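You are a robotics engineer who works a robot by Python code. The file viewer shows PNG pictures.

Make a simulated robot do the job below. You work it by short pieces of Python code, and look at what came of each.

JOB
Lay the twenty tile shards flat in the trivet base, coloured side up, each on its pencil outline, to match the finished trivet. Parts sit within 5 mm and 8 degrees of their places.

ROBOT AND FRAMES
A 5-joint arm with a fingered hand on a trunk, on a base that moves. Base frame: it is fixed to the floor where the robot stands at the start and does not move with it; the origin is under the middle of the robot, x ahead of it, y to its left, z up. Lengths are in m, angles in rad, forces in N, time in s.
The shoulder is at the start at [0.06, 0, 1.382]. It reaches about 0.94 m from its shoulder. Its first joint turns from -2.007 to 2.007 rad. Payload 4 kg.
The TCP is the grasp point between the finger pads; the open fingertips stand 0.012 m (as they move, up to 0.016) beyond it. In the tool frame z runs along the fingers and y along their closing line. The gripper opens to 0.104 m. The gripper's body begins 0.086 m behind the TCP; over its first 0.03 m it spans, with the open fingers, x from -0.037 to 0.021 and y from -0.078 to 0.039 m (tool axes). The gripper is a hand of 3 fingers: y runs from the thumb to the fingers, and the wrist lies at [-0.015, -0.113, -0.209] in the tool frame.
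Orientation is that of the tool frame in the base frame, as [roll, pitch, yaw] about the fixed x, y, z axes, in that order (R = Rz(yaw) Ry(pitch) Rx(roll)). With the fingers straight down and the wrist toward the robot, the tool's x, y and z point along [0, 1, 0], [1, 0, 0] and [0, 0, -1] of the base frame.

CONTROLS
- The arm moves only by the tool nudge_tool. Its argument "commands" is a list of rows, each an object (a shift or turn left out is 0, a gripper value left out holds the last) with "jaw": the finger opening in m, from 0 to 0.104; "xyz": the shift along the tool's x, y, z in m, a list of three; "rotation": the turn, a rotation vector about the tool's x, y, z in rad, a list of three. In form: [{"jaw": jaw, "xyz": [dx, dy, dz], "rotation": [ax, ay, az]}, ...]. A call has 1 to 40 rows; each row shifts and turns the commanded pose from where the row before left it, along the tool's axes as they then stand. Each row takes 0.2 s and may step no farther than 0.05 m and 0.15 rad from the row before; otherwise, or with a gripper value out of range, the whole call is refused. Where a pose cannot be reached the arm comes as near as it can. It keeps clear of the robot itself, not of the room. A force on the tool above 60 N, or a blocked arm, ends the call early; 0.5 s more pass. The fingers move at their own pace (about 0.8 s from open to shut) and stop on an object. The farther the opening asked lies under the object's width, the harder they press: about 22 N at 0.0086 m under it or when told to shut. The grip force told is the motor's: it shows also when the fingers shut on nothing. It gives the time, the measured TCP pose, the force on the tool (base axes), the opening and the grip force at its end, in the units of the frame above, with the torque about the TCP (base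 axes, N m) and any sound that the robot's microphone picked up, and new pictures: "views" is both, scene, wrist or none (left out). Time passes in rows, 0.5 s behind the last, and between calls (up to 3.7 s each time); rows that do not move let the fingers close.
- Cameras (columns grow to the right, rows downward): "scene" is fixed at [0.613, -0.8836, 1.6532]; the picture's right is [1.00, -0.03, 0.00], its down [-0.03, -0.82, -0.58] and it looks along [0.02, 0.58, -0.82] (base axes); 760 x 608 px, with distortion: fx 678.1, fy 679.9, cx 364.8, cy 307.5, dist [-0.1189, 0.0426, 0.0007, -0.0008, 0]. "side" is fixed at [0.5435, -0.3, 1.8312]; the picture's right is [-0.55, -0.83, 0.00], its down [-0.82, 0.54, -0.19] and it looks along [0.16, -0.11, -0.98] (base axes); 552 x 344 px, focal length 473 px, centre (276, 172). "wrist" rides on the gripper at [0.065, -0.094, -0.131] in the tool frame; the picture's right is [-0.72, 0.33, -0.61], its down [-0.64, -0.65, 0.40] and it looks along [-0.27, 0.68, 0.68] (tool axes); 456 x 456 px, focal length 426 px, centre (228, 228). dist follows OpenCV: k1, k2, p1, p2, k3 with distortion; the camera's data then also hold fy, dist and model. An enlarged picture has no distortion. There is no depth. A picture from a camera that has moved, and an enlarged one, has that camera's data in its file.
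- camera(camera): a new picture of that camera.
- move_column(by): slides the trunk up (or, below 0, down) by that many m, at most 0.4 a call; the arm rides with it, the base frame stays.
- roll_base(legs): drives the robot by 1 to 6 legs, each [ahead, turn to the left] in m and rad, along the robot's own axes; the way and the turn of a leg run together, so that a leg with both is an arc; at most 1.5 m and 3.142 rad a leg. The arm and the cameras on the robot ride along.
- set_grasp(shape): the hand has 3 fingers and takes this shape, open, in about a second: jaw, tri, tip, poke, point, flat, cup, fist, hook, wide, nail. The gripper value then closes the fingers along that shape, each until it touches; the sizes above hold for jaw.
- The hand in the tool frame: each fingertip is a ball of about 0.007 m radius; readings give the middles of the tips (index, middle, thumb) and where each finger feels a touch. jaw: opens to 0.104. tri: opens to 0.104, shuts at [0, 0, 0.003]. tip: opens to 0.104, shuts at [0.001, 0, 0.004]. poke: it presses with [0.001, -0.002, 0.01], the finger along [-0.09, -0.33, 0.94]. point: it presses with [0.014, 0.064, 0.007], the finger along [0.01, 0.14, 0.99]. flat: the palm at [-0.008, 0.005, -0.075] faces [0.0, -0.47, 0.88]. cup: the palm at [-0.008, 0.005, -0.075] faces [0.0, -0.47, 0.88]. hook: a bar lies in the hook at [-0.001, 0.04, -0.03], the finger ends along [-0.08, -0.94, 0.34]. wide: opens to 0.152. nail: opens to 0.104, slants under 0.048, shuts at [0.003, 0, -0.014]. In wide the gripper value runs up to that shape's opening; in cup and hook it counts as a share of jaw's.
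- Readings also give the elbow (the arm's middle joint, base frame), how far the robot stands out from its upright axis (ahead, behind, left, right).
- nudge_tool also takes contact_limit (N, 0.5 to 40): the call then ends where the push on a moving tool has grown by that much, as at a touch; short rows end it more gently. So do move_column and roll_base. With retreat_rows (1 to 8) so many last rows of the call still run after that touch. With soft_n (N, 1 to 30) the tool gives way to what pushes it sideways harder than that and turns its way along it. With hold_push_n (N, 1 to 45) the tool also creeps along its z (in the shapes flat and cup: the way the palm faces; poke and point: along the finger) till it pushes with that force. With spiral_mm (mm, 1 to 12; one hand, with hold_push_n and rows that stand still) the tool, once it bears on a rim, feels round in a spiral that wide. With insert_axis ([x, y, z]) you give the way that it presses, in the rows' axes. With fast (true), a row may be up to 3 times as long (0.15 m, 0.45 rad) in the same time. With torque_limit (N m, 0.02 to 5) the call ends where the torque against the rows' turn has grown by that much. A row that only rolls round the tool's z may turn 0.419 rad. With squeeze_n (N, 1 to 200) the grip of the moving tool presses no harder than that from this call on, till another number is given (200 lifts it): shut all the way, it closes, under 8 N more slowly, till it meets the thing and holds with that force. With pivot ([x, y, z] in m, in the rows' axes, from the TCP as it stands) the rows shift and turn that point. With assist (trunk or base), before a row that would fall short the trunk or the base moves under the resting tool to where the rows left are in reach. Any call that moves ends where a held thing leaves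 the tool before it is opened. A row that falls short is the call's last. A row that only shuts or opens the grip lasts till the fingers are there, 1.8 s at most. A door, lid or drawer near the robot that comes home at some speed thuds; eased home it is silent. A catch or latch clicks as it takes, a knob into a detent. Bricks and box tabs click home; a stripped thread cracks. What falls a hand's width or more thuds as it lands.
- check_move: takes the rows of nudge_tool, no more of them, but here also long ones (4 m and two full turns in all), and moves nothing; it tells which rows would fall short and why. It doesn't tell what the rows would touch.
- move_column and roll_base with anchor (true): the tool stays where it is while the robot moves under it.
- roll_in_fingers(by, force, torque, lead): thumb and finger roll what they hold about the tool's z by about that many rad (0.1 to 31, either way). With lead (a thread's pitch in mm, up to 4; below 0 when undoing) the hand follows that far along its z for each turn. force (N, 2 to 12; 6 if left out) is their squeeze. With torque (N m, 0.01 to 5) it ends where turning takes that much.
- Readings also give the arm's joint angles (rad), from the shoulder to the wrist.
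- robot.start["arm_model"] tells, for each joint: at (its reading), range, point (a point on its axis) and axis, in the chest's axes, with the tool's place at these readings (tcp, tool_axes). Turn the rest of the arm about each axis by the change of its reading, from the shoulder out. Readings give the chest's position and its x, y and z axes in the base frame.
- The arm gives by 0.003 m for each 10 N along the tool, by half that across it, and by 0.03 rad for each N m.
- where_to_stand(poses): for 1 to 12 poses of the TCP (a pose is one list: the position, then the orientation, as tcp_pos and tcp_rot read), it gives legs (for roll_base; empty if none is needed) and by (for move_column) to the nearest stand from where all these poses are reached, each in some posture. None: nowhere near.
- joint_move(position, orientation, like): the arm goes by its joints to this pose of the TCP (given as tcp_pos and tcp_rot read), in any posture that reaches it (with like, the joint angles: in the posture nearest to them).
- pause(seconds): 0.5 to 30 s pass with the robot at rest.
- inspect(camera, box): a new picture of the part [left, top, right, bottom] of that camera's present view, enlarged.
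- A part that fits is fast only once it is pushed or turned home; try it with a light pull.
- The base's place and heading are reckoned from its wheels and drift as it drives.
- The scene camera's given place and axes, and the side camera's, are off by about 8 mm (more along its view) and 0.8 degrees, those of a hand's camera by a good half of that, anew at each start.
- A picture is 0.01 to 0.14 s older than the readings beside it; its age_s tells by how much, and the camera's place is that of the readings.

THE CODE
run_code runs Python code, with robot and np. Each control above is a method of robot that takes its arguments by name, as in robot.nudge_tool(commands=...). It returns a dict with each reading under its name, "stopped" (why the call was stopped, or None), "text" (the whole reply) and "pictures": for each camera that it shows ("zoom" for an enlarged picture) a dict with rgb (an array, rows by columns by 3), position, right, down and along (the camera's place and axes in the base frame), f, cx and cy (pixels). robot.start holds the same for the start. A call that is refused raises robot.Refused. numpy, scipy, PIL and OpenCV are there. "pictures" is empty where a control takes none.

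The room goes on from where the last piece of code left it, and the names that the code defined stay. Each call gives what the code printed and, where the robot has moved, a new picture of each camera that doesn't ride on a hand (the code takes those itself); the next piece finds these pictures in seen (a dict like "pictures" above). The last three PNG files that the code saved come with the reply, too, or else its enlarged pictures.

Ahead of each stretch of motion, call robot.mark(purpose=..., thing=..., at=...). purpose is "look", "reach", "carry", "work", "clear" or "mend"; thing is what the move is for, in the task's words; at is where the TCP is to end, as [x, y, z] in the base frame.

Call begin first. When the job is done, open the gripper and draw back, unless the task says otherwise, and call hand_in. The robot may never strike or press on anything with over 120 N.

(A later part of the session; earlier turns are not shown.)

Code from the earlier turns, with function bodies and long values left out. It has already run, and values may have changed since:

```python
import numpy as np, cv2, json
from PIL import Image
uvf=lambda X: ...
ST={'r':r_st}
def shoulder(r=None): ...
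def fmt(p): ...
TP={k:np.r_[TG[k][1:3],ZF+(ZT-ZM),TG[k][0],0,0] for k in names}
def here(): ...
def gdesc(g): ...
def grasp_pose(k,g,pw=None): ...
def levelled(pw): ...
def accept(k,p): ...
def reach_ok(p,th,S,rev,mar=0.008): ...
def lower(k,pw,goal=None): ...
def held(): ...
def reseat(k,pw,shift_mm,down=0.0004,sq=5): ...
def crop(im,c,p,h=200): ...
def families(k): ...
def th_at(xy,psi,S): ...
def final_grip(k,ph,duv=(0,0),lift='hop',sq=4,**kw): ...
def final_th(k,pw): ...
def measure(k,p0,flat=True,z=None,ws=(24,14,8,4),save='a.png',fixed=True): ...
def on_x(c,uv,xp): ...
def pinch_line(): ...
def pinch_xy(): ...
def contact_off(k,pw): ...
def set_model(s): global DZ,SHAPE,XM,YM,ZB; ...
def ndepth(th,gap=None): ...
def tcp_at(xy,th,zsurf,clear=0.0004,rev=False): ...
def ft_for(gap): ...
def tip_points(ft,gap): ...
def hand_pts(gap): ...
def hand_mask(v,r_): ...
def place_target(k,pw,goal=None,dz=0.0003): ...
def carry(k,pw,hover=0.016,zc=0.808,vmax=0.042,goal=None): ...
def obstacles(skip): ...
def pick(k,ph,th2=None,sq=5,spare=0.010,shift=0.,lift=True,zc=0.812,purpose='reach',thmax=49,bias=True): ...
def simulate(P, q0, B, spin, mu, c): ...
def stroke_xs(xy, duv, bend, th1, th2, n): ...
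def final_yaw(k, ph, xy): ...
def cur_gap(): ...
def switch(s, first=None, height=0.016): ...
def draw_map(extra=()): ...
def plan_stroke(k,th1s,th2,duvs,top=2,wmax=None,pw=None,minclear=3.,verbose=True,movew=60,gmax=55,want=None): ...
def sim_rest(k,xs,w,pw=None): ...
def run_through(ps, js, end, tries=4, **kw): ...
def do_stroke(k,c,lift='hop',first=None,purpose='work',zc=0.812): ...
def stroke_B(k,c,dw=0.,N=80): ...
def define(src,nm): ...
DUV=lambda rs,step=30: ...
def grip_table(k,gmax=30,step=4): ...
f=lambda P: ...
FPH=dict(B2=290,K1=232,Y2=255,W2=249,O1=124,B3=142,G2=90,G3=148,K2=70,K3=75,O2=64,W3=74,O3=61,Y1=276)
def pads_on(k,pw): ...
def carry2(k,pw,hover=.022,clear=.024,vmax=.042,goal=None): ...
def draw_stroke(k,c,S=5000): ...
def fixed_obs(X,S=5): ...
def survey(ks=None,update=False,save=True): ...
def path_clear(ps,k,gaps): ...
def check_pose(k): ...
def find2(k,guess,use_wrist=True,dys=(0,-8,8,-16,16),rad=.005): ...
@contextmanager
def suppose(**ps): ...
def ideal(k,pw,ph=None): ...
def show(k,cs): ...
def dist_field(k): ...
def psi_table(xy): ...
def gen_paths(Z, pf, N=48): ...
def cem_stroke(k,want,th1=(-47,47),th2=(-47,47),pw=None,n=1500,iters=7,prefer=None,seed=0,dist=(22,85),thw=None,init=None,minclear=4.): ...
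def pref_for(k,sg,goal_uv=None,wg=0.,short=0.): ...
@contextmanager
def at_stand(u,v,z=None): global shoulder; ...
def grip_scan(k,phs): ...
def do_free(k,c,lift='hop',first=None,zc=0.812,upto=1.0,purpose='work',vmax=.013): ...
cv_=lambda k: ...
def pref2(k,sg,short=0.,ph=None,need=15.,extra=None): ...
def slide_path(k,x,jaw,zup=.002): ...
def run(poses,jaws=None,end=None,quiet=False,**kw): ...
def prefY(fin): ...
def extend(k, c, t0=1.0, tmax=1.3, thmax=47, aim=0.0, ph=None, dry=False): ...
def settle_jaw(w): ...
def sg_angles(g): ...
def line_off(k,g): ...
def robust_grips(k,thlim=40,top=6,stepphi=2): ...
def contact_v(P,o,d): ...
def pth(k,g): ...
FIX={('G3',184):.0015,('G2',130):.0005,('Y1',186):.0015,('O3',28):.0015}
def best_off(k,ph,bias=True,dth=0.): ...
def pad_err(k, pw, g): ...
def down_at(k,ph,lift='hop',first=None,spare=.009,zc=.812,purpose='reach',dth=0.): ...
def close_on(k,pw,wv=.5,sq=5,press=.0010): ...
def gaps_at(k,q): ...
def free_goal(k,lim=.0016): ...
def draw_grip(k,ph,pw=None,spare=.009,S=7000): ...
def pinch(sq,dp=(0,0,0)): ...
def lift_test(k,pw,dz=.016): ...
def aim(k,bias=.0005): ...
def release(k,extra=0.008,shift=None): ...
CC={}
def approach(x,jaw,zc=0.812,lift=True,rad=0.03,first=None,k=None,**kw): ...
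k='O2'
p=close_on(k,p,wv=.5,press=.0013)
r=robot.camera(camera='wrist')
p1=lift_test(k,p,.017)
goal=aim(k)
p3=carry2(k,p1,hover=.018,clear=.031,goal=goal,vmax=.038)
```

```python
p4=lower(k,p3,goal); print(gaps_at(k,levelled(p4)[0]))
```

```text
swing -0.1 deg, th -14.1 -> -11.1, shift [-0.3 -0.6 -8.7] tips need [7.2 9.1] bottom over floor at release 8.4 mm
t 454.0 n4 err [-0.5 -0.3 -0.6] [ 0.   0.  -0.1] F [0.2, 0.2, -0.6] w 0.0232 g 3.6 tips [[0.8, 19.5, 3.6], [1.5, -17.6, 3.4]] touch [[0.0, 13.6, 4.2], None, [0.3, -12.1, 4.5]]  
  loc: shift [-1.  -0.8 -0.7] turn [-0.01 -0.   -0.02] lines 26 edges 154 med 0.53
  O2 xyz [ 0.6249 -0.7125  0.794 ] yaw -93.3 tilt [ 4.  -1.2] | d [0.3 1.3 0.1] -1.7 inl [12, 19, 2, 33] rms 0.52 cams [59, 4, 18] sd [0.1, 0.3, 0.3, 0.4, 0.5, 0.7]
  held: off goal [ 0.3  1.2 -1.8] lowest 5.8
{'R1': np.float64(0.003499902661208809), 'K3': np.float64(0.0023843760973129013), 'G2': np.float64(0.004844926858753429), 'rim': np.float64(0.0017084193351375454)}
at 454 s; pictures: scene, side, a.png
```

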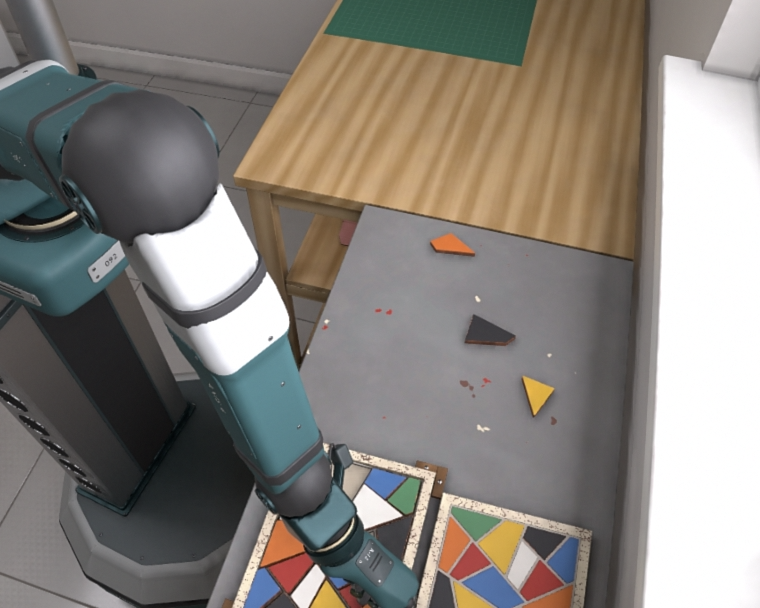

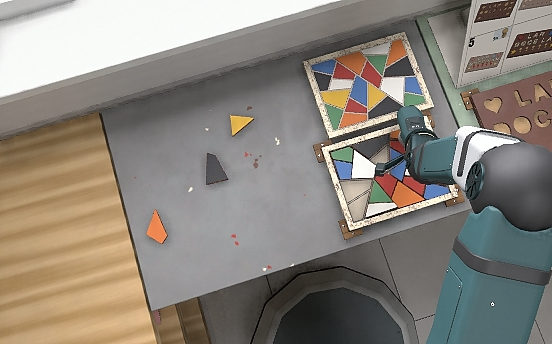

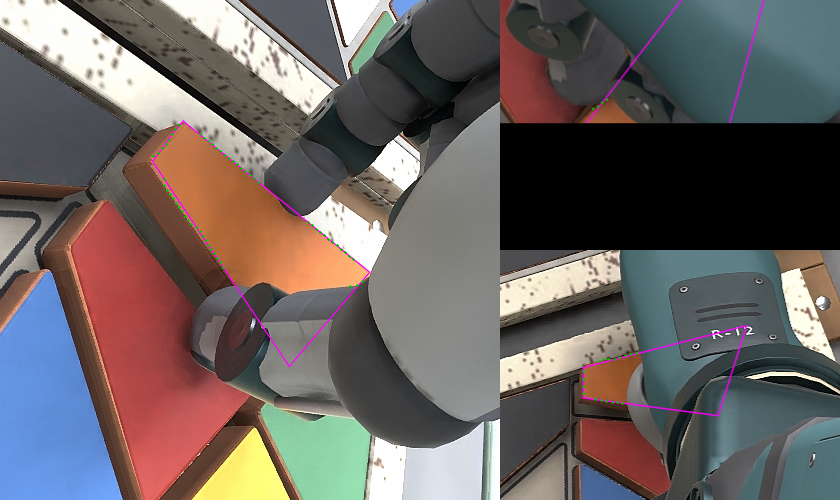

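```python
p=release(k,shift=np.array([-.0007,-.0010,0])); print(p)
```

```text
t 455.7 n3 err [-1.  -0.3 -0.4] [ 0.   0.  -0.1] F [0.3, -0.2, -0.8] w 0.0338 g 0.1 tips [[1.4, 23.6, 4.2], [0.0, -24.7, 2.4]]   {'mean force': [0.24, -0.06, 0.18]}
  loc: shift [-0.3 -0.9 -1. ] turn [-0.03  0.01 -0.01] lines 26 edges 136 med 0.51
  O2 xyz [ 0.6239 -0.7142  0.7857] yaw -96.0 tilt [-0.8 -0.7] | d [-0.6 -0.7  0.1] -4.4 inl [11, 29, 3, 48] rms 0.58 cams [79, 4, 19] sd [0.1, 0.2, 0.2, 0.3, 0.4, 0.6]
  released: off [-0.6 -0.7  0.1] -4.4 deg
  loc: shift [-0.3 -0.9 -1. ] turn [-0.03  0.01 -0.01] lines 26 edges 138 med 0.51
  O2 xyz [ 0.6241 -0.7141  0.7857] yaw -95.6 tilt [-0.  -0.1] | d [0.1 0.1 0.1] 0.4 inl [12, 28, 0, 48] rms 0.58 cams [79, 4, 19] sd [0.1, 0.2, 0.2, 0.3, 0.2, 0.2]
[ 6.24057553e-01 -7.14107857e-01  7.85684110e-01 -1.66909351e+00
 -7.36726321e-04 -1.33572457e-03]
at 456 s; pictures: scene, side, a.png
```

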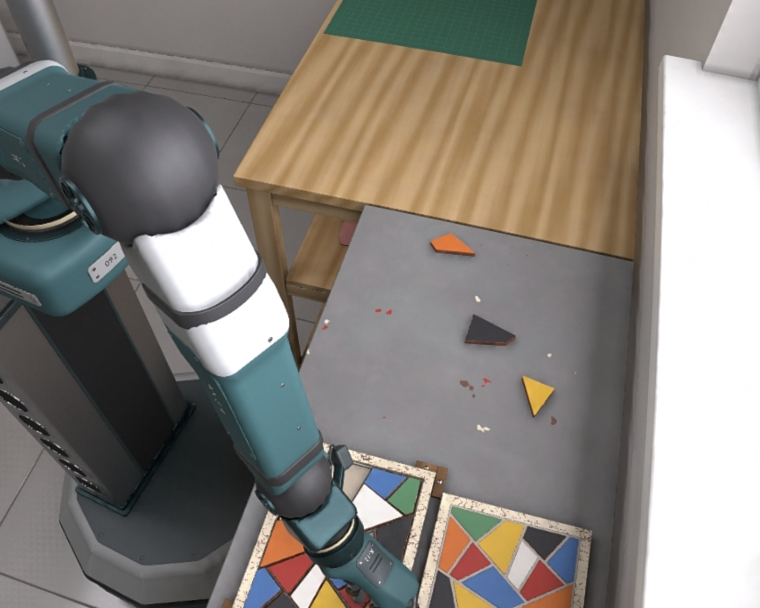

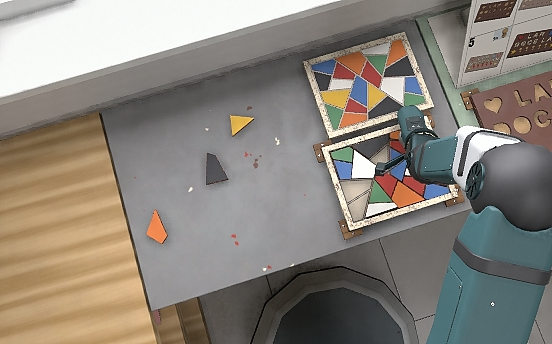

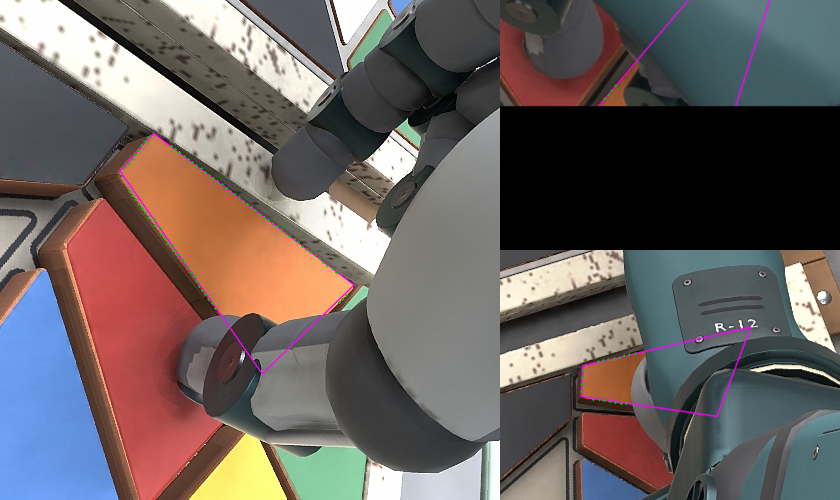

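```python
accept(k,p)
j='K2'; print([ (round(c['th1']),round(c['th2']),np.round(c['rot']),c['cl'],round(c['g']['w']*1e3)) for c in CC[j]]); show(j,CC[j])
C2=[c for s in(5,6) for c in cem_stroke(j,-58,th1=(-40,10),th2=(0,47),seed=s,prefer=pref2(j,-1,short=-5,need=20),dist=(35,70),minclear=6)[:1]]
show(j,C2)
Image.fromarray(np.hstack([draw_stroke(j,c) for c in CC[j][:1]+C2])).save('a.png')
```

```text
O2 placed, off [-0.5 -0.6] mm -4.0 deg 17
[(-37, 27, array([-62., -61., -61., -61., -63., -62., -61., -61., -62.]), ('iDIP-mat', 12.2), 56), (-43, 26, array([-60., -60., -61., -60., -62., -61., -60., -60., -61.]), ('iDIP-mat', 10.5), 54)]
     -> [0.236 0.233] yaw -62 ideal -52
     -> [0.224 0.237] yaw -60 ideal -51
  K2 th -32>20 duv [ 10. -41.] bend -36 w 53 rot [-57. -57. -57. -56. -58. -58. -56. -56. -57.] spread 1.8 score -9 ('iDIP-mat', 13.9) end [0.229 0.234]
  K2 th -34>19 duv [  6. -36.] bend -38 w 52 rot [-57. -56. -57. -56. -58. -58. -56. -56. -57.] spread 1.8 score -9 ('iDIP-mat', 13.2) end [0.226 0.238]
  K2 th -30>20 duv [ 20. -49.] bend -47 w 55 rot [-58. -58. -58. -57. -58. -58. -57. -57. -59.] spread 1.6 score -10 ('iDIP-mat', 14.3) end [0.242 0.225]
  K2 th -29>20 duv [ 22. -46.] bend -45 w 54 rot [-58. -58. -58. -57. -59. -59. -57. -57. -59.] spread 1.8 score -10 ('iDIP-mat', 14.6) end [0.242 0.227]
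     -> [0.229 0.234] yaw -56 ideal -52
     -> [0.242 0.225] yaw -58 ideal -53
at 456 s; pictures: none, as the robot has not moved
```

```python
Image.fromarray(np.hstack([draw_stroke(j,c,S=4000)[150:700,150:700] for c in CC[j][:1]+C2])).save('a.png')
```

```text
at 456 s; pictures: a.png
```

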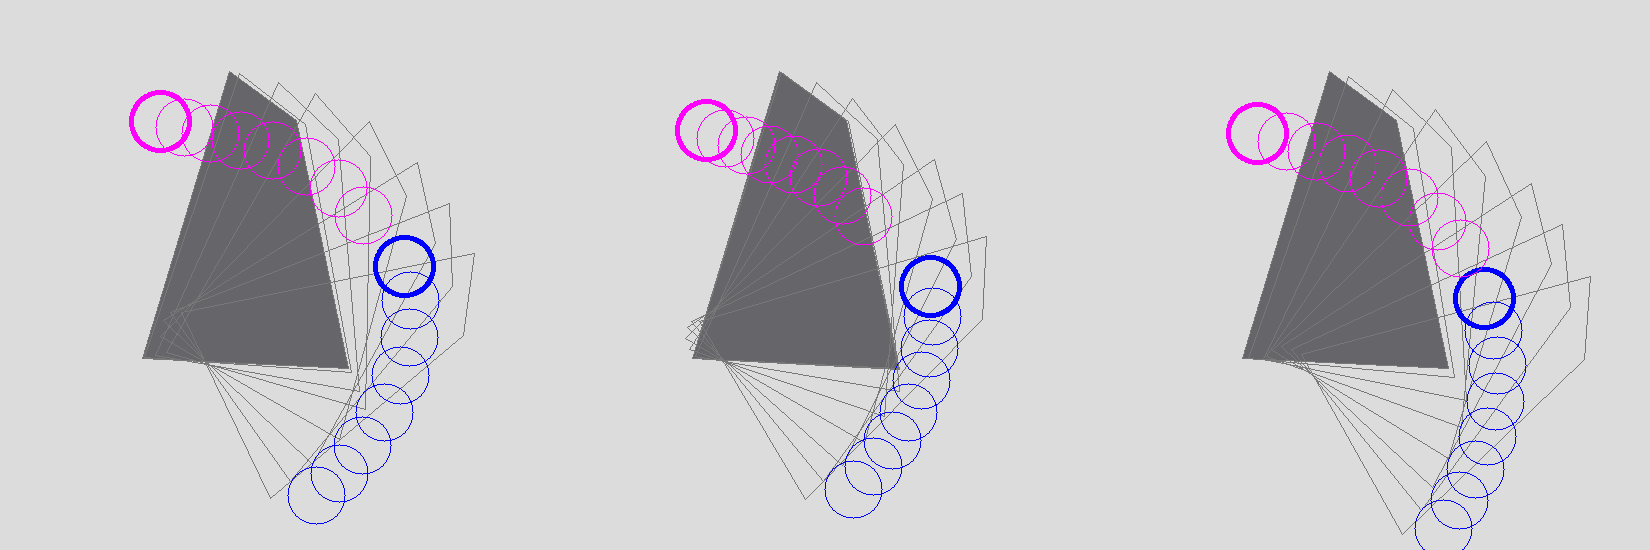

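```python
k='K2'; c=C2[0]; ST['chk']=1
p=do_free(k,c,lift='arc'); print(fmt(p), ideal(k,p))
```

```text
check K2 0.1 mm -0.1 deg [39, 53, 16, 63]
  arc 0 way clear ('G1', np.float64(14.9))
t 459.3 n16 err [-0.1 -0.9 -1. ] [-0.1 -0.1  0.1] F [0.0, -0.2, 0.3] w 0.0524 g 0.1 tips [[1.1, 33.2, 3.5], [0.3, -34.8, 3.3]]   
  loc: shift [-0.3  0.3 -0.1] turn [-0.03 -0.02  0.  ] lines 0 edges 45 med 0.40
t 462.7 n16 err [ 0.8  0.8 -0.2] [-0.2 -0.1  0.2] F [0.4, 0.5, 1.1] w 0.0536 g 0.0 tips [[0.4, 33.4, 4.5], [0.3, -34.8, 3.3]]   
  expected xyz [ 0.776  -0.3102  0.7758] yaw -56.3 tilt [0. 0.]
  loc: shift [0. 0. 0.] turn [0. 0. 0.] lines 0 edges 0 med 9.00
 found K2 xyz [ 0.7765 -0.3047  0.7759] yaw -53.8 tilt [ 0.  -0.1] {'n': 193, 'inl': [52, 43, 11, 61], 'rms': 0.77, 'sd': [0.1, 0.1, 0.2, 0.2, 0.2, 0.2]}
xyz [ 0.7765 -0.3047  0.7758] yaw -53.8 tilt [0. 0.] -51.04068844781536
at 463 s; pictures: scene, side, a.png
```

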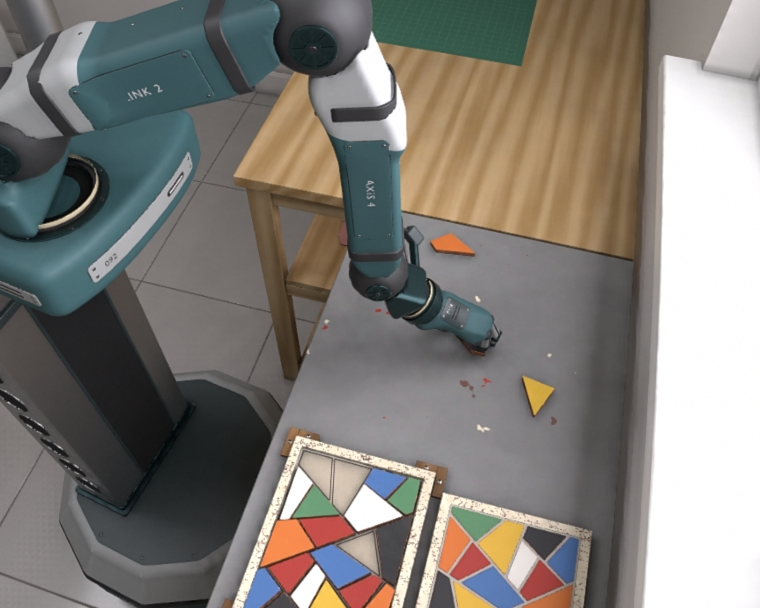

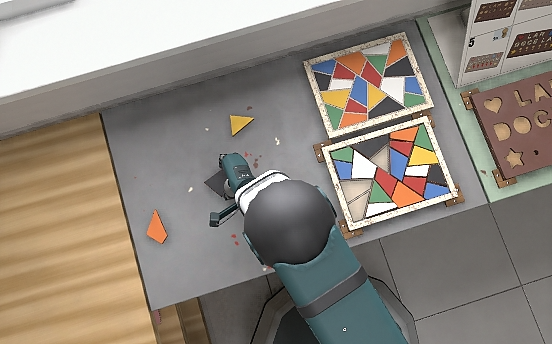

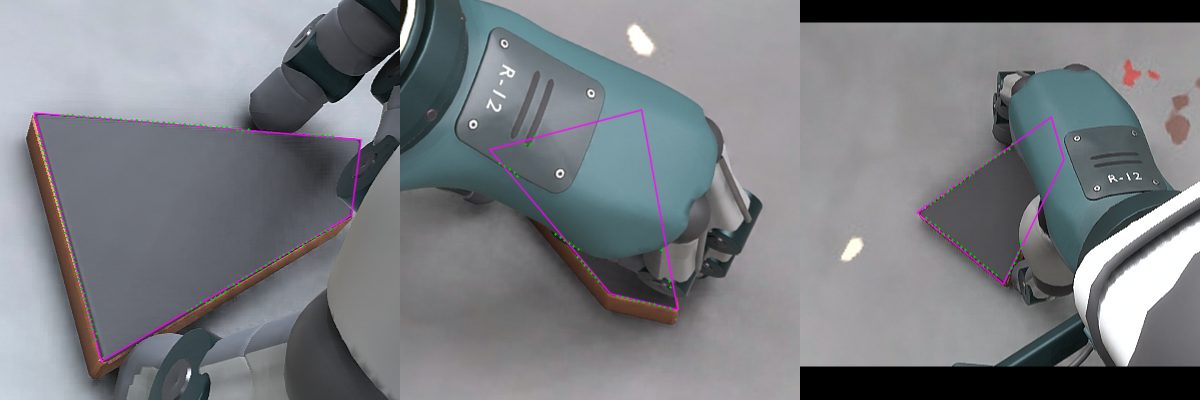

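```python
ST['comw']=1; g=best_off(k,70,False); ST['comw']=0; gap0=ST['gap']; ST['gap']=g['w']; x,xy=grasp_pose(k,g); print(gdesc(g),np.degrees(x[3]),pth(k,g),np.round((x-here())*1e3,1)); ST['gap']=gap0
Image.fromarray(draw_grip(k,70)).save('a.png')
```

```text
g 15 com 0.0 mar 29.5 w 37.4 -10.796857540423352 -12.706019673172682 [ 6.500e+00  7.400e+00  2.000e-01 -5.331e+02  0.000e+00]
at 463 s; pictures: a.png
```

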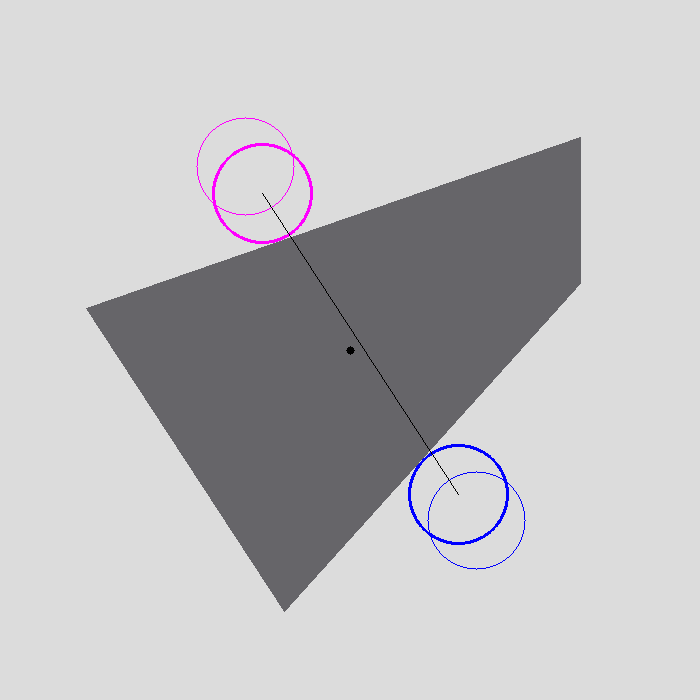

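```python
x[2]+=.0004
for jw in(.0464,.050,.0536,.057): print(jw,slide_path(k,x,jw)[1])
```

```text
0.0464 ('K2', np.float64(0.3))
0.05 ('K2', np.float64(0.7))
0.0536 ('K2', np.float64(2.4))
0.057 ('K2', np.float64(3.9))
at 463 s; pictures: none, as the robot has not moved
```

```python
ST['chk']=0
p=down_at(k,70,lift='slide',spare=.0535-g['w']); ST['chk']=1
```

```text
K2 g 15 com 0.0 mar 29.5 w 37.4 th -10.8 -> -12.7 ('iDIP-mat', 19.5)
  slide clear ('K2', np.float64(2.3))
t 465.4 n11 err [-0.7  0.3 -0.9] [ 0.   0.  -0.2] F [-0.2, -0.6, 0.8] w 0.0540 g 0.1 tips [[0.0, 34.5, 4.3], [0.3, -34.8, 3.3]]   
  loc: shift [-0.2  0.2 -0.6] turn [ 0.04  0.03 -0.  ] lines 0 edges 7 med 0.37
  hand by shard [-0.1 -0.6 -1. ]
  K2 xyz [ 0.7761 -0.305   0.7757] yaw -52.9 tilt [ 0.1 -0.1] | d [-0.4 -0.3 -0.1] 0.9 inl [57, 54, 21, 85] rms 0.87 cams [106, 98, 41] sd [0.1, 0.1, 0.1, 0.2, 0.2, 0.2]
  pads: sideways [-1.   0.3] gaps [10.3  7.7]
at 465 s; pictures: scene, side, a.png
```

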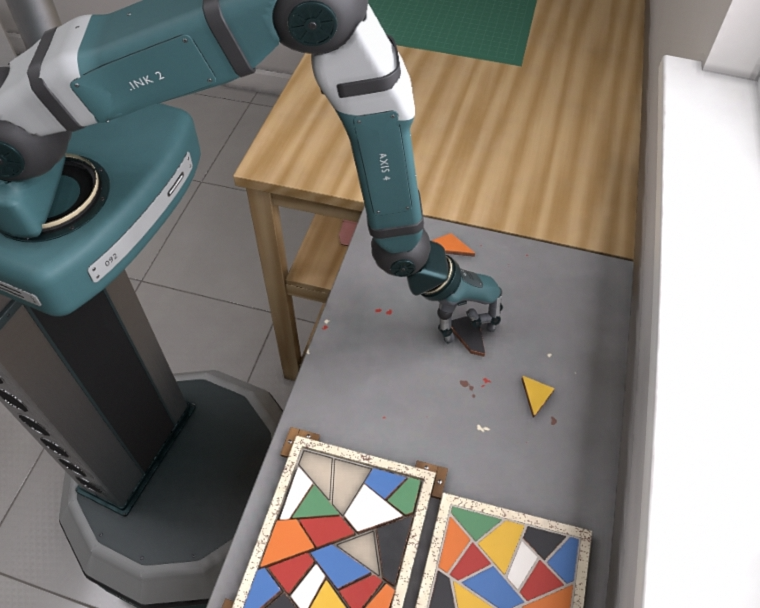

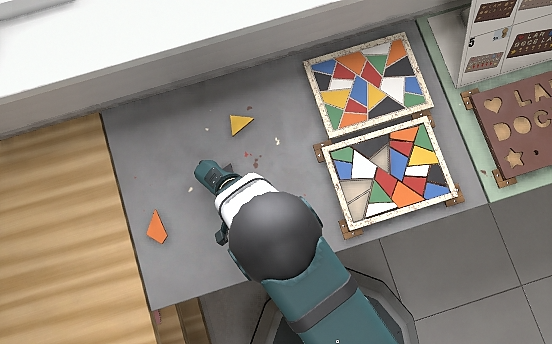

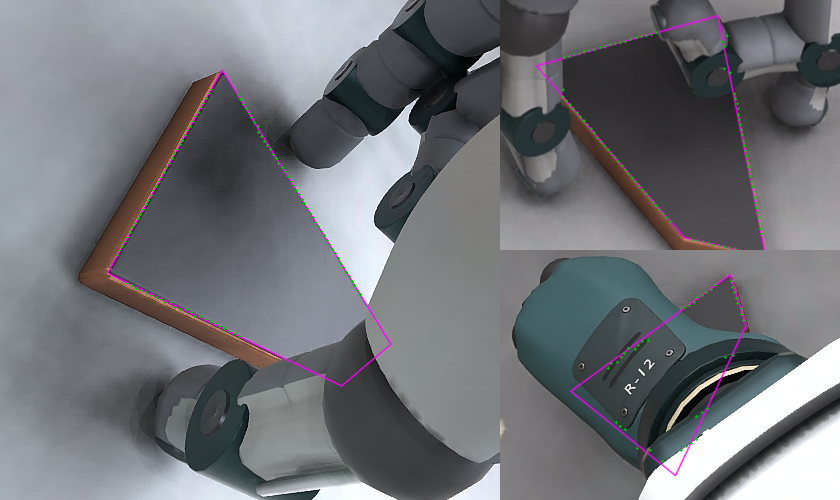

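```python
p=close_on(k,p,wv=.5,press=.0014)
```

```text
pads: sideways [-1.   0.3] gaps [10.3  7.7]
  trim [-1.1 -0.  -0.7]
t 466.9 n4 err [-0.1  0.6 -0.3] [ 0.  -0.  -0.1] F [1.1, 0.3, -0.4] w 0.0352 g 4.7 tips [[-0.4, 23.3, 4.1], [-0.1, -26.1, 3.1]] touch [[0.9, 18.1, 3.4], None, [2.3, -21.3, 4.6]]  {'mean force': [0.28, 0.26, 0.66]}
  loc: shift [ 0.1  0.2 -0.1] turn [0.01 0.01 0.02] lines 0 edges 7 med 0.43
  hand by shard [ 0.6 -0.3 -0.8]
  K2 xyz [ 0.7753 -0.3048  0.7757] yaw -52.3 tilt [ 0.2 -0.2] | d [-0.9  0.2  0. ] 0.6 inl [54, 38, 21, 69] rms 0.65 cams [85, 82, 40] sd [0.1, 0.1, 0.1, 0.2, 0.2, 0.2]
  pads: sideways [-1.2  0.3] gaps [-0.5 -1.4]
  balls in shard frame [[11.7, 22.4, -0.6], [-6.9, -23.4, 0.5]] dist to side [6.9 5.6]
  touches [[8.5, 18.1, -0.1], [-7.0, -18.2, -1.4]] [1.5 0.4]
  touch line off CoM -0.9
  need th -11.6 at -10.8
at 467 s; pictures: scene, side, a.png
```

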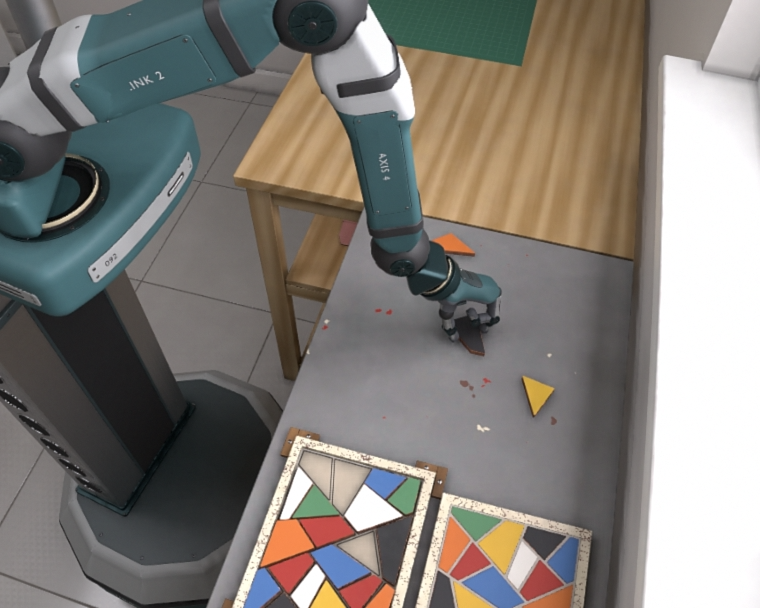

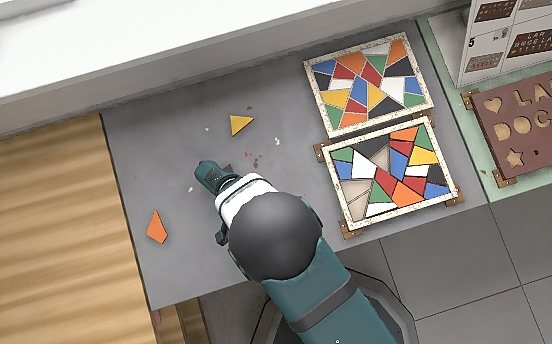

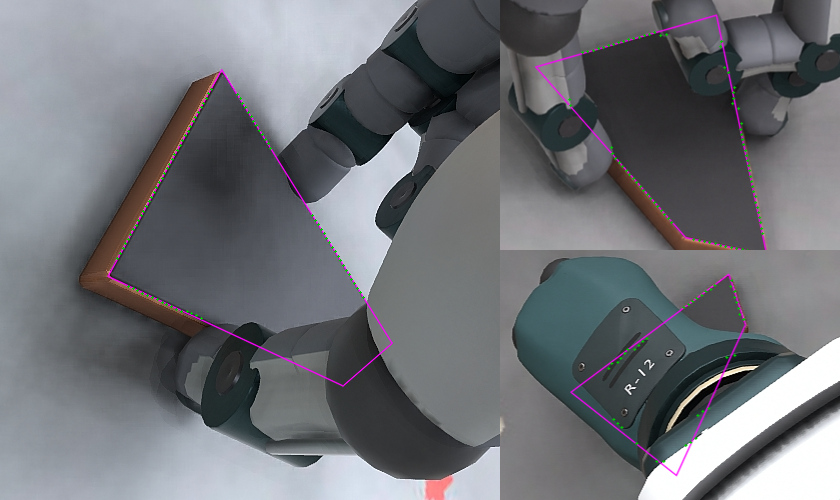

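```python
p1=lift_test(k,p,.017)
```

```text
t 468.8 n8 err [-0.5 -0.4 -0.7] [ 0.   0.  -0.2] F [0.8, 0.2, -0.2] w 0.0339 g 5.1 tips [[-0.4, 23.3, 4.1], [-0.1, -26.1, 3.1]] touch [[1.1, 17.7, 4.2], None, [2.0, -20.8, 3.6]]  
  loc: shift [0. 0. 0.] turn [0. 0. 0.] lines 0 edges 0 med 9.00
  hand by shard [ 0.3  0.  -0.7]
  K2 xyz [ 0.7748 -0.3041  0.7923] yaw -52.7 tilt [ 0.3 -0.7] | d [-0.4  0.6 -0.5] -0.4 inl [53, 35, 18, 72] rms 0.5 cams [87, 82, 41] sd [0.1, 0.1, 0.1, 0.2, 0.3, 0.3]
  lowest over mat 16.2
  balls in shard frame [[11.8, 22.4, -0.3], [-6.4, -23.5, 1.2]] dist to side [7.  5.7]
  touches [[8.5, 17.7, -0.6], [-6.3, -17.9, 0.3]] [1.2 0. ]
  touch line off CoM -1.3
  pads: sideways [-1.3 -0.2] gaps [-0.4 -1.5]
at 469 s; pictures: scene, side, a.png
```

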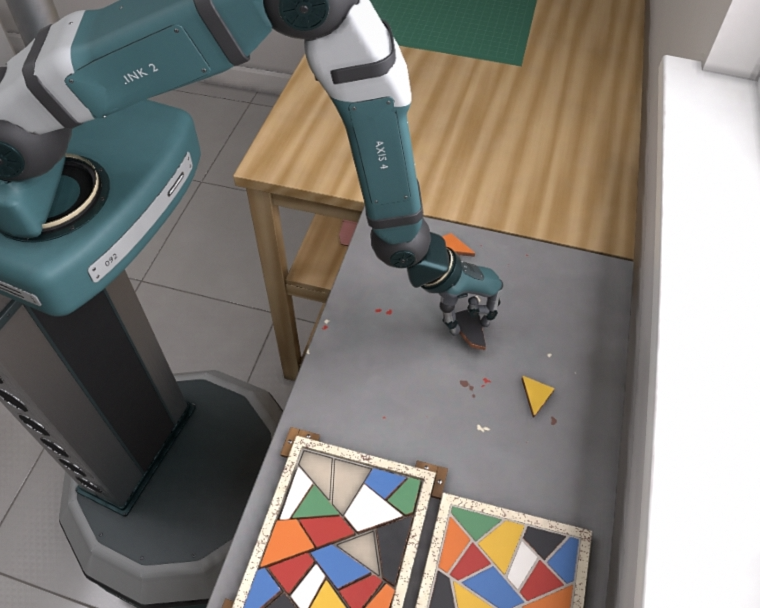

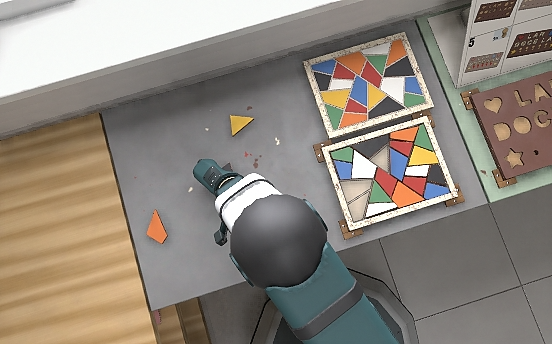

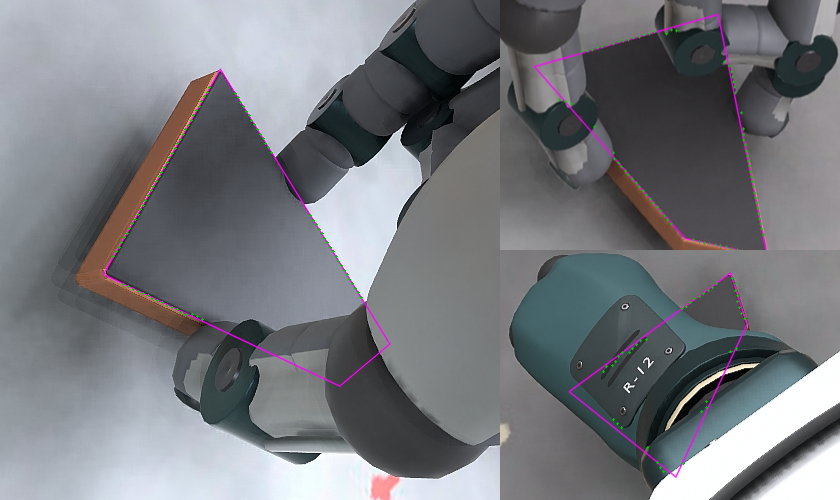

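```python
goal=aim(k); print(uvf(goal[None,:2])); p3=carry2(k,p1,hover=.018,clear=.030,goal=goal,vmax=.04)
```

```text
goal shift [-0.2 -0.3  0. ] {'W1': np.float64(3.7), 'B1': np.float64(3.6), 'O3': np.float64(4.2), 'G3': np.float64(3.2), 'R2': np.float64(4.3), 'rim': np.float64(2.6)}
[[0.51027194 0.12280155]]
  swing -0.1, th -10.8 -> -12.0, z 0.7896 0.8034 0.8009
t 471.9 n14 err [-2.4  1.1  0.1] [-0.1 -0.1 -0. ] F [-0.9, -0.1, -0.1] w 0.0337 g 5.1 tips [[-0.4, 23.3, 4.1], [-0.1, -26.1, 3.1]] touch [[0.9, 17.8, 4.4], None, [2.5, -19.9, 3.9]]  
  loc: shift [-1.3  0.2 -0.6] turn [ 0.04 -0.05  0.03] lines 39 edges 108 med 0.36
  K2 xyz [ 0.5863 -0.5469  0.8031] yaw -87.0 tilt [-1.6 -1. ] | d [-1.4  0.3 -0.5] -0.1 inl [60, 48, 17, 68] rms 0.55 cams [87, 105, 41] sd [0.0, 0.1, 0.1, 0.1, 0.2, 0.3]
  lowest over floor 16.2
  balls in shard frame [[11.7, 22.3, -0.1], [-6.4, -23.7, 2.1]] dist to side [6.8 5.8]
  touches [[8.6, 17.6, -0.5], [-6.4, -17.0, 0.6]] [ 1.2 -0.8]
  touch line off CoM -1.1
at 472 s; pictures: scene, side, a.png
```

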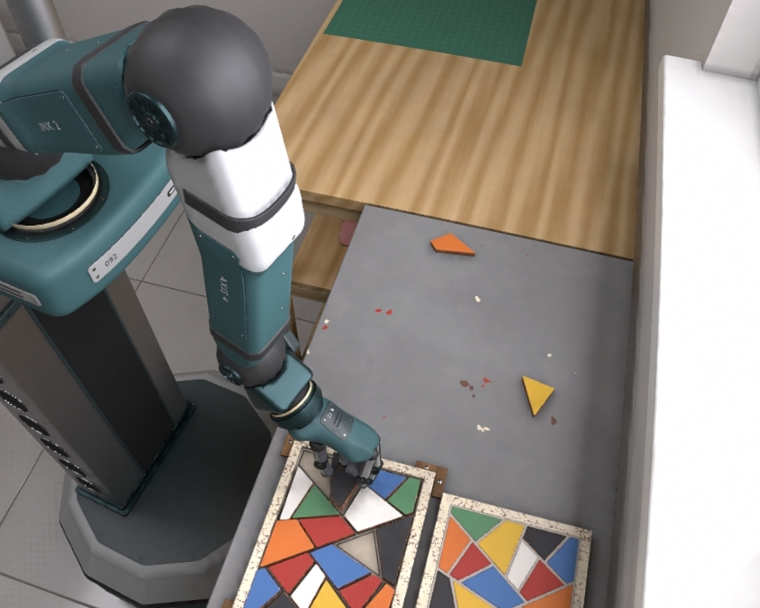

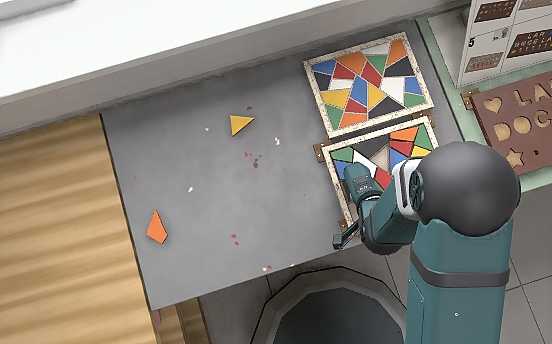

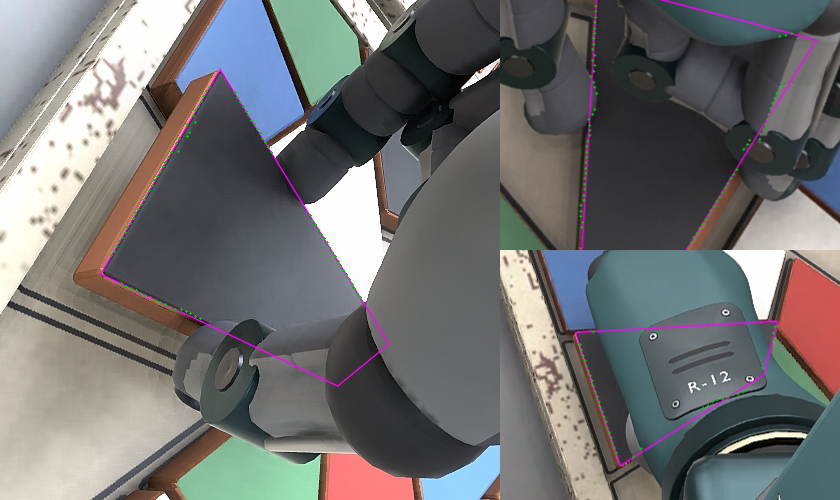

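```python
p4=lower(k,p3,goal); print(gaps_at(k,levelled(p4)[0]))
```

```text
swing 1.2 deg, th -12.0 -> -12.1, shift [ 1.4 -0.3 -8.4] tips need [ 9.3 -0. ] bottom over floor at release 9.2 mm
t 473.0 n3 err [-1.6 -0.8  0.8] [ 0.1 -0.2 -0.1] F [-0.9, 0.2, -0.5] w 0.0337 g 5.0 tips [[-0.4, 23.3, 4.1], [-0.1, -26.1, 3.1]] touch [[1.1, 17.5, 4.4], None, [2.0, -20.6, 3.9]]  
  loc: shift [-0.6 -0.   0.6] turn [ 0.05 -0.13 -0.01] lines 34 edges 99 med 0.44
  K2 xyz [ 0.5883 -0.5472  0.7961] yaw -86.9 tilt [-1.7 -1. ] | d [ 0.6 -0.   1.4] -0.1 inl [59, 52, 17, 69] rms 0.59 cams [88, 105, 42] sd [0.0, 0.1, 0.1, 0.1, 0.3, 0.3]
  held: off goal [ 0.6 -0.1 -0.1] lowest 9.2
{'W1': np.float64(0.002766318064195139), 'B1': np.float64(0.0026247126210864336), 'O3': np.float64(0.0052836347564262365), 'G3': np.float64(0.003811171285810211), 'R2': np.float64(0.0048877219048909515), 'rim': np.float64(0.0024831413009389625)}
at 473 s; pictures: scene, side, a.png
```

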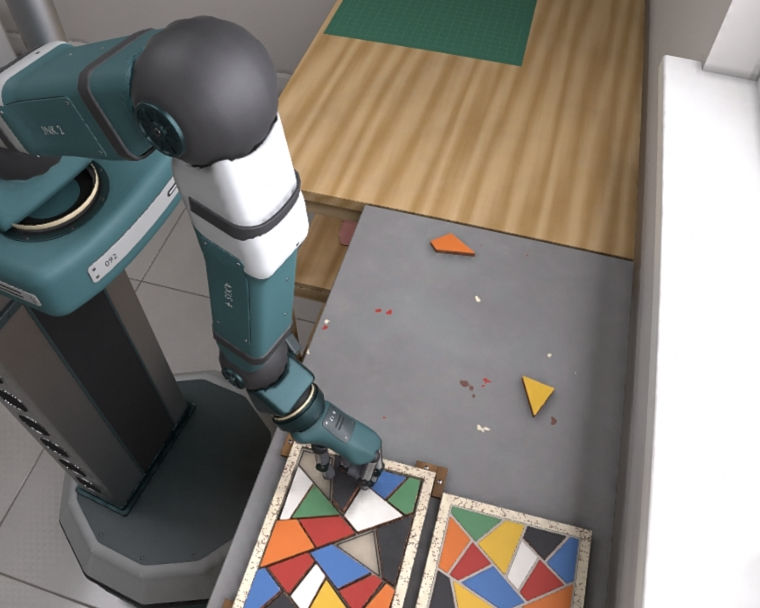

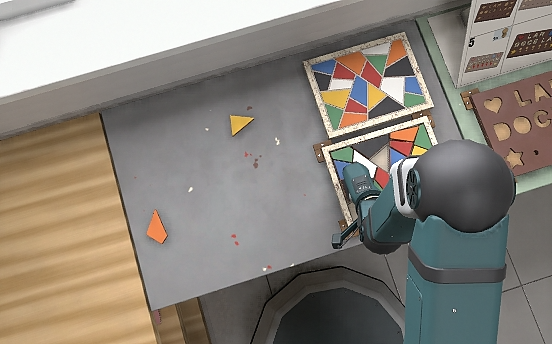

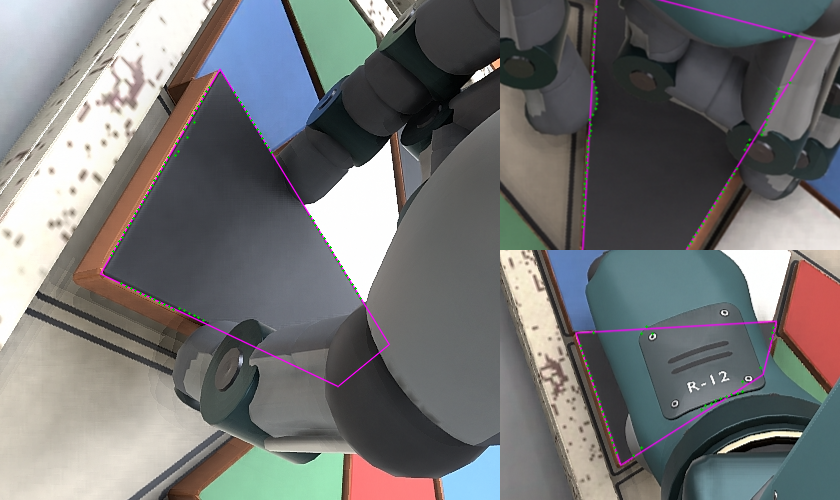

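```python
p=release(k,shift=np.array([-.0003,-.0001,-.0009])); print(p)
```

```text
t 474.4 n3 err [0.1 0.2 0.6] [-0.  -0.1 -0.2] F [-0.1, 0.2, 1.0] w 0.0456 g 0.0 tips [[-0.3, 31.2, 3.5], [-0.2, -31.3, 3.3]]   {'mean force': [0.01, -0.13, 0.05]}
  loc: shift [-0.2 -0.5 -0.3] turn [ 0.07 -0.04 -0.01] lines 17 edges 117 med 0.56
  K2 xyz [ 0.5878 -0.5471  0.7855] yaw -86.8 tilt [-0.2 -0.4] | d [ 0.3 -0.4 -0.1] 0.1 inl [60, 69, 16, 86] rms 0.67 cams [109, 105, 44] sd [0.0, 0.1, 0.1, 0.1, 0.3, 0.3]
  released: off [ 0.3 -0.4 -0.1] 0.1 deg
  loc: shift [-0.2 -0.5 -0.3] turn [ 0.07 -0.04 -0.02] lines 16 edges 116 med 0.56
  K2 xyz [ 0.5878 -0.5471  0.7856] yaw -86.8 tilt [-0.1 -0.1] | d [-0.   0.1 -0. ] 0.0 inl [61, 74, 16, 87] rms 0.74 cams [108, 105, 45] sd [0.0, 0.1, 0.1, 0.1, 0.2, 0.2]
[ 0.58779349 -0.54707285  0.78556308 -1.51466877 -0.00206831 -0.00226969]
at 474 s; pictures: scene, side, a.png
```

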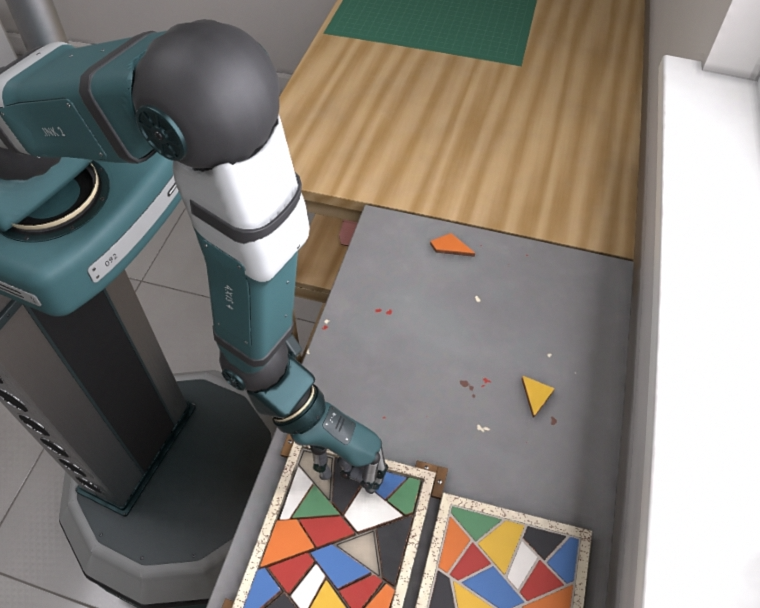

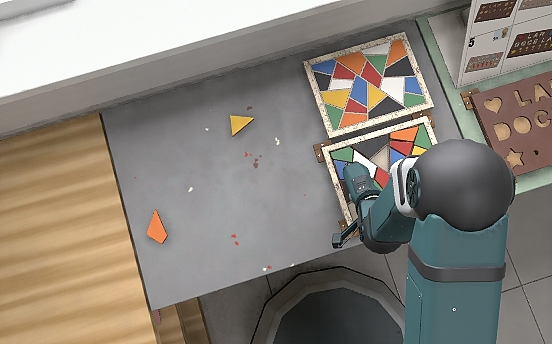

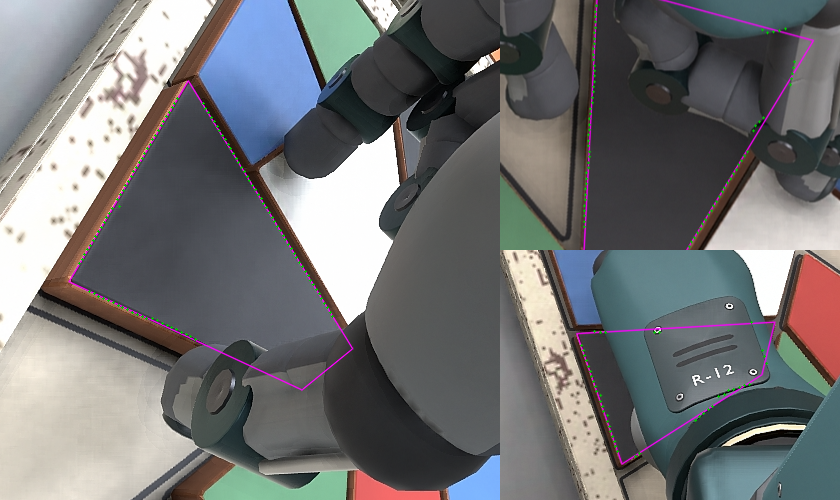

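```python
accept(k,p)
j='O3'; print(FIX, FPH[j])
for ph in (20,24,28,32,36):
    try:
        ST['comw']=1; g=best_off(j,ph,False); ST['comw']=0; gap0=ST['gap']; ST['gap']=g['w']; x,xy=grasp_pose(j,g); print(ph,gdesc(g),'th %.1f -> %.1f'%(np.degrees(x[3]),pth(j,g)),reach_ok(x[:3],x[3],shoulder(),0,.003)); ST['gap']=gap0
    except Exception as e: print(ph,e)
Image.fromarray(np.hstack([draw_grip(j,28),draw_grip(j,28,TP[j])])).save('a.png')
```

```text
K2 placed, off [ 0.3 -0.4] mm 0.1 deg 18
{('G3', 184): 0.0015, ('G2', 130): 0.0005, ('Y1', 186): 0.0015, ('O3', 28): 0.0015, ('G2', 134): 0.002, ('G2', 135): 0.0025} 28
20 g 24 com 1.3 mar 5.3 w 47.0 th 0.5 -> -9.3 True
24 g 18 com 1.7 mar 3.1 w 46.2 th -2.3 -> -12.2 True
28 g 14 com 0.7 mar 0.0 w 46.1 th -5.2 -> -15.3 True
32 g 8 com 6.6 mar 3.0 w 44.5 th -7.6 -> -17.8 True
36 g 12 com 9.2 mar 3.2 w 44.0 th -10.3 -> -20.8 True
        ST['gap']=g['w']; print('  ',k,'phi %d off %.1f cost %.0f worst g %.0f wedge %.0f'%(ph,off*1e3,cost,wg,wd),'angles',np.round(sg_angles(g)),'com %.1f w %.0f mar %.1f'%(com,g['w']*1e3,g['mar']*1e3),g['edges'],'place th %.0f'%pth(k,g))
    return sel
at 474 s; pictures: a.png
```

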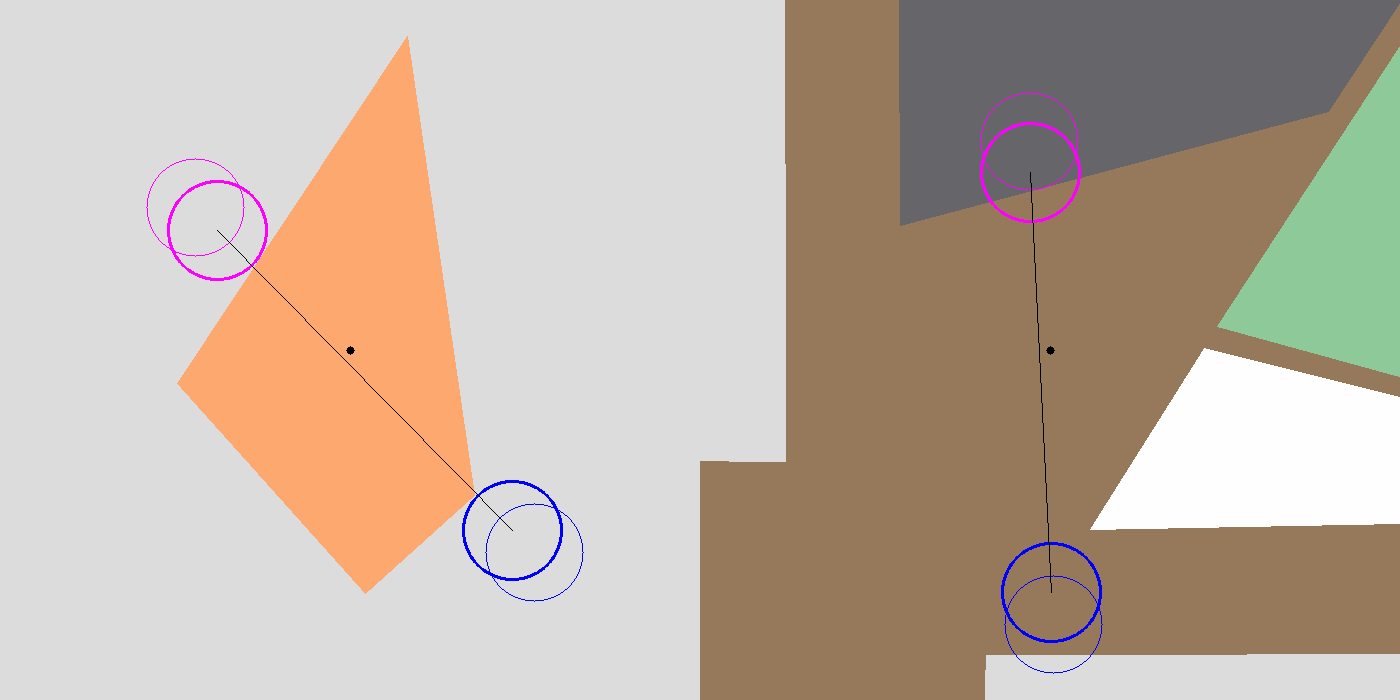

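```python
k='O3'; ST['chk']=1
p=down_at(k,28,lift='arc')
```

```text
check O3 0.5 mm 0.2 deg [31, 15, 54, 46]
O3 g 14 com 0.7 mar 0.0 w 46.1 th -5.2 -> -15.3 ('iDIP-wood', 19.9)
  arc 0 way clear ('B1', np.float64(15.8))
t 477.9 n16 err [ 0.5  0.7 -0.4] [-0.  0.  0.] F [-0.2, 0.3, -0.4] w 0.0541 g 0.0 tips [[-0.2, 35.7, 4.8], [0.0, -35.7, 2.7]]   
  loc: shift [0. 0. 0.] turn [0. 0. 0.] lines 0 edges 0 med 9.00
  hand by shard [ 0.6 -0.  -0.1]
  O3 xyz [ 0.7627 -0.1269  0.7759] yaw 0.0 tilt [ 0.7 -0.1] | d [-0.3 -0.1  0.2] 0.4 inl [46, 13, 73, 61] rms 0.85 cams [97, 85, 21] sd [0.1, 0.1, 0.1, 0.2, 0.2, 0.2]
  pads: sideways [-0.6  0. ] gaps [7.8 3.6]
at 478 s; pictures: scene, side, a.png
```

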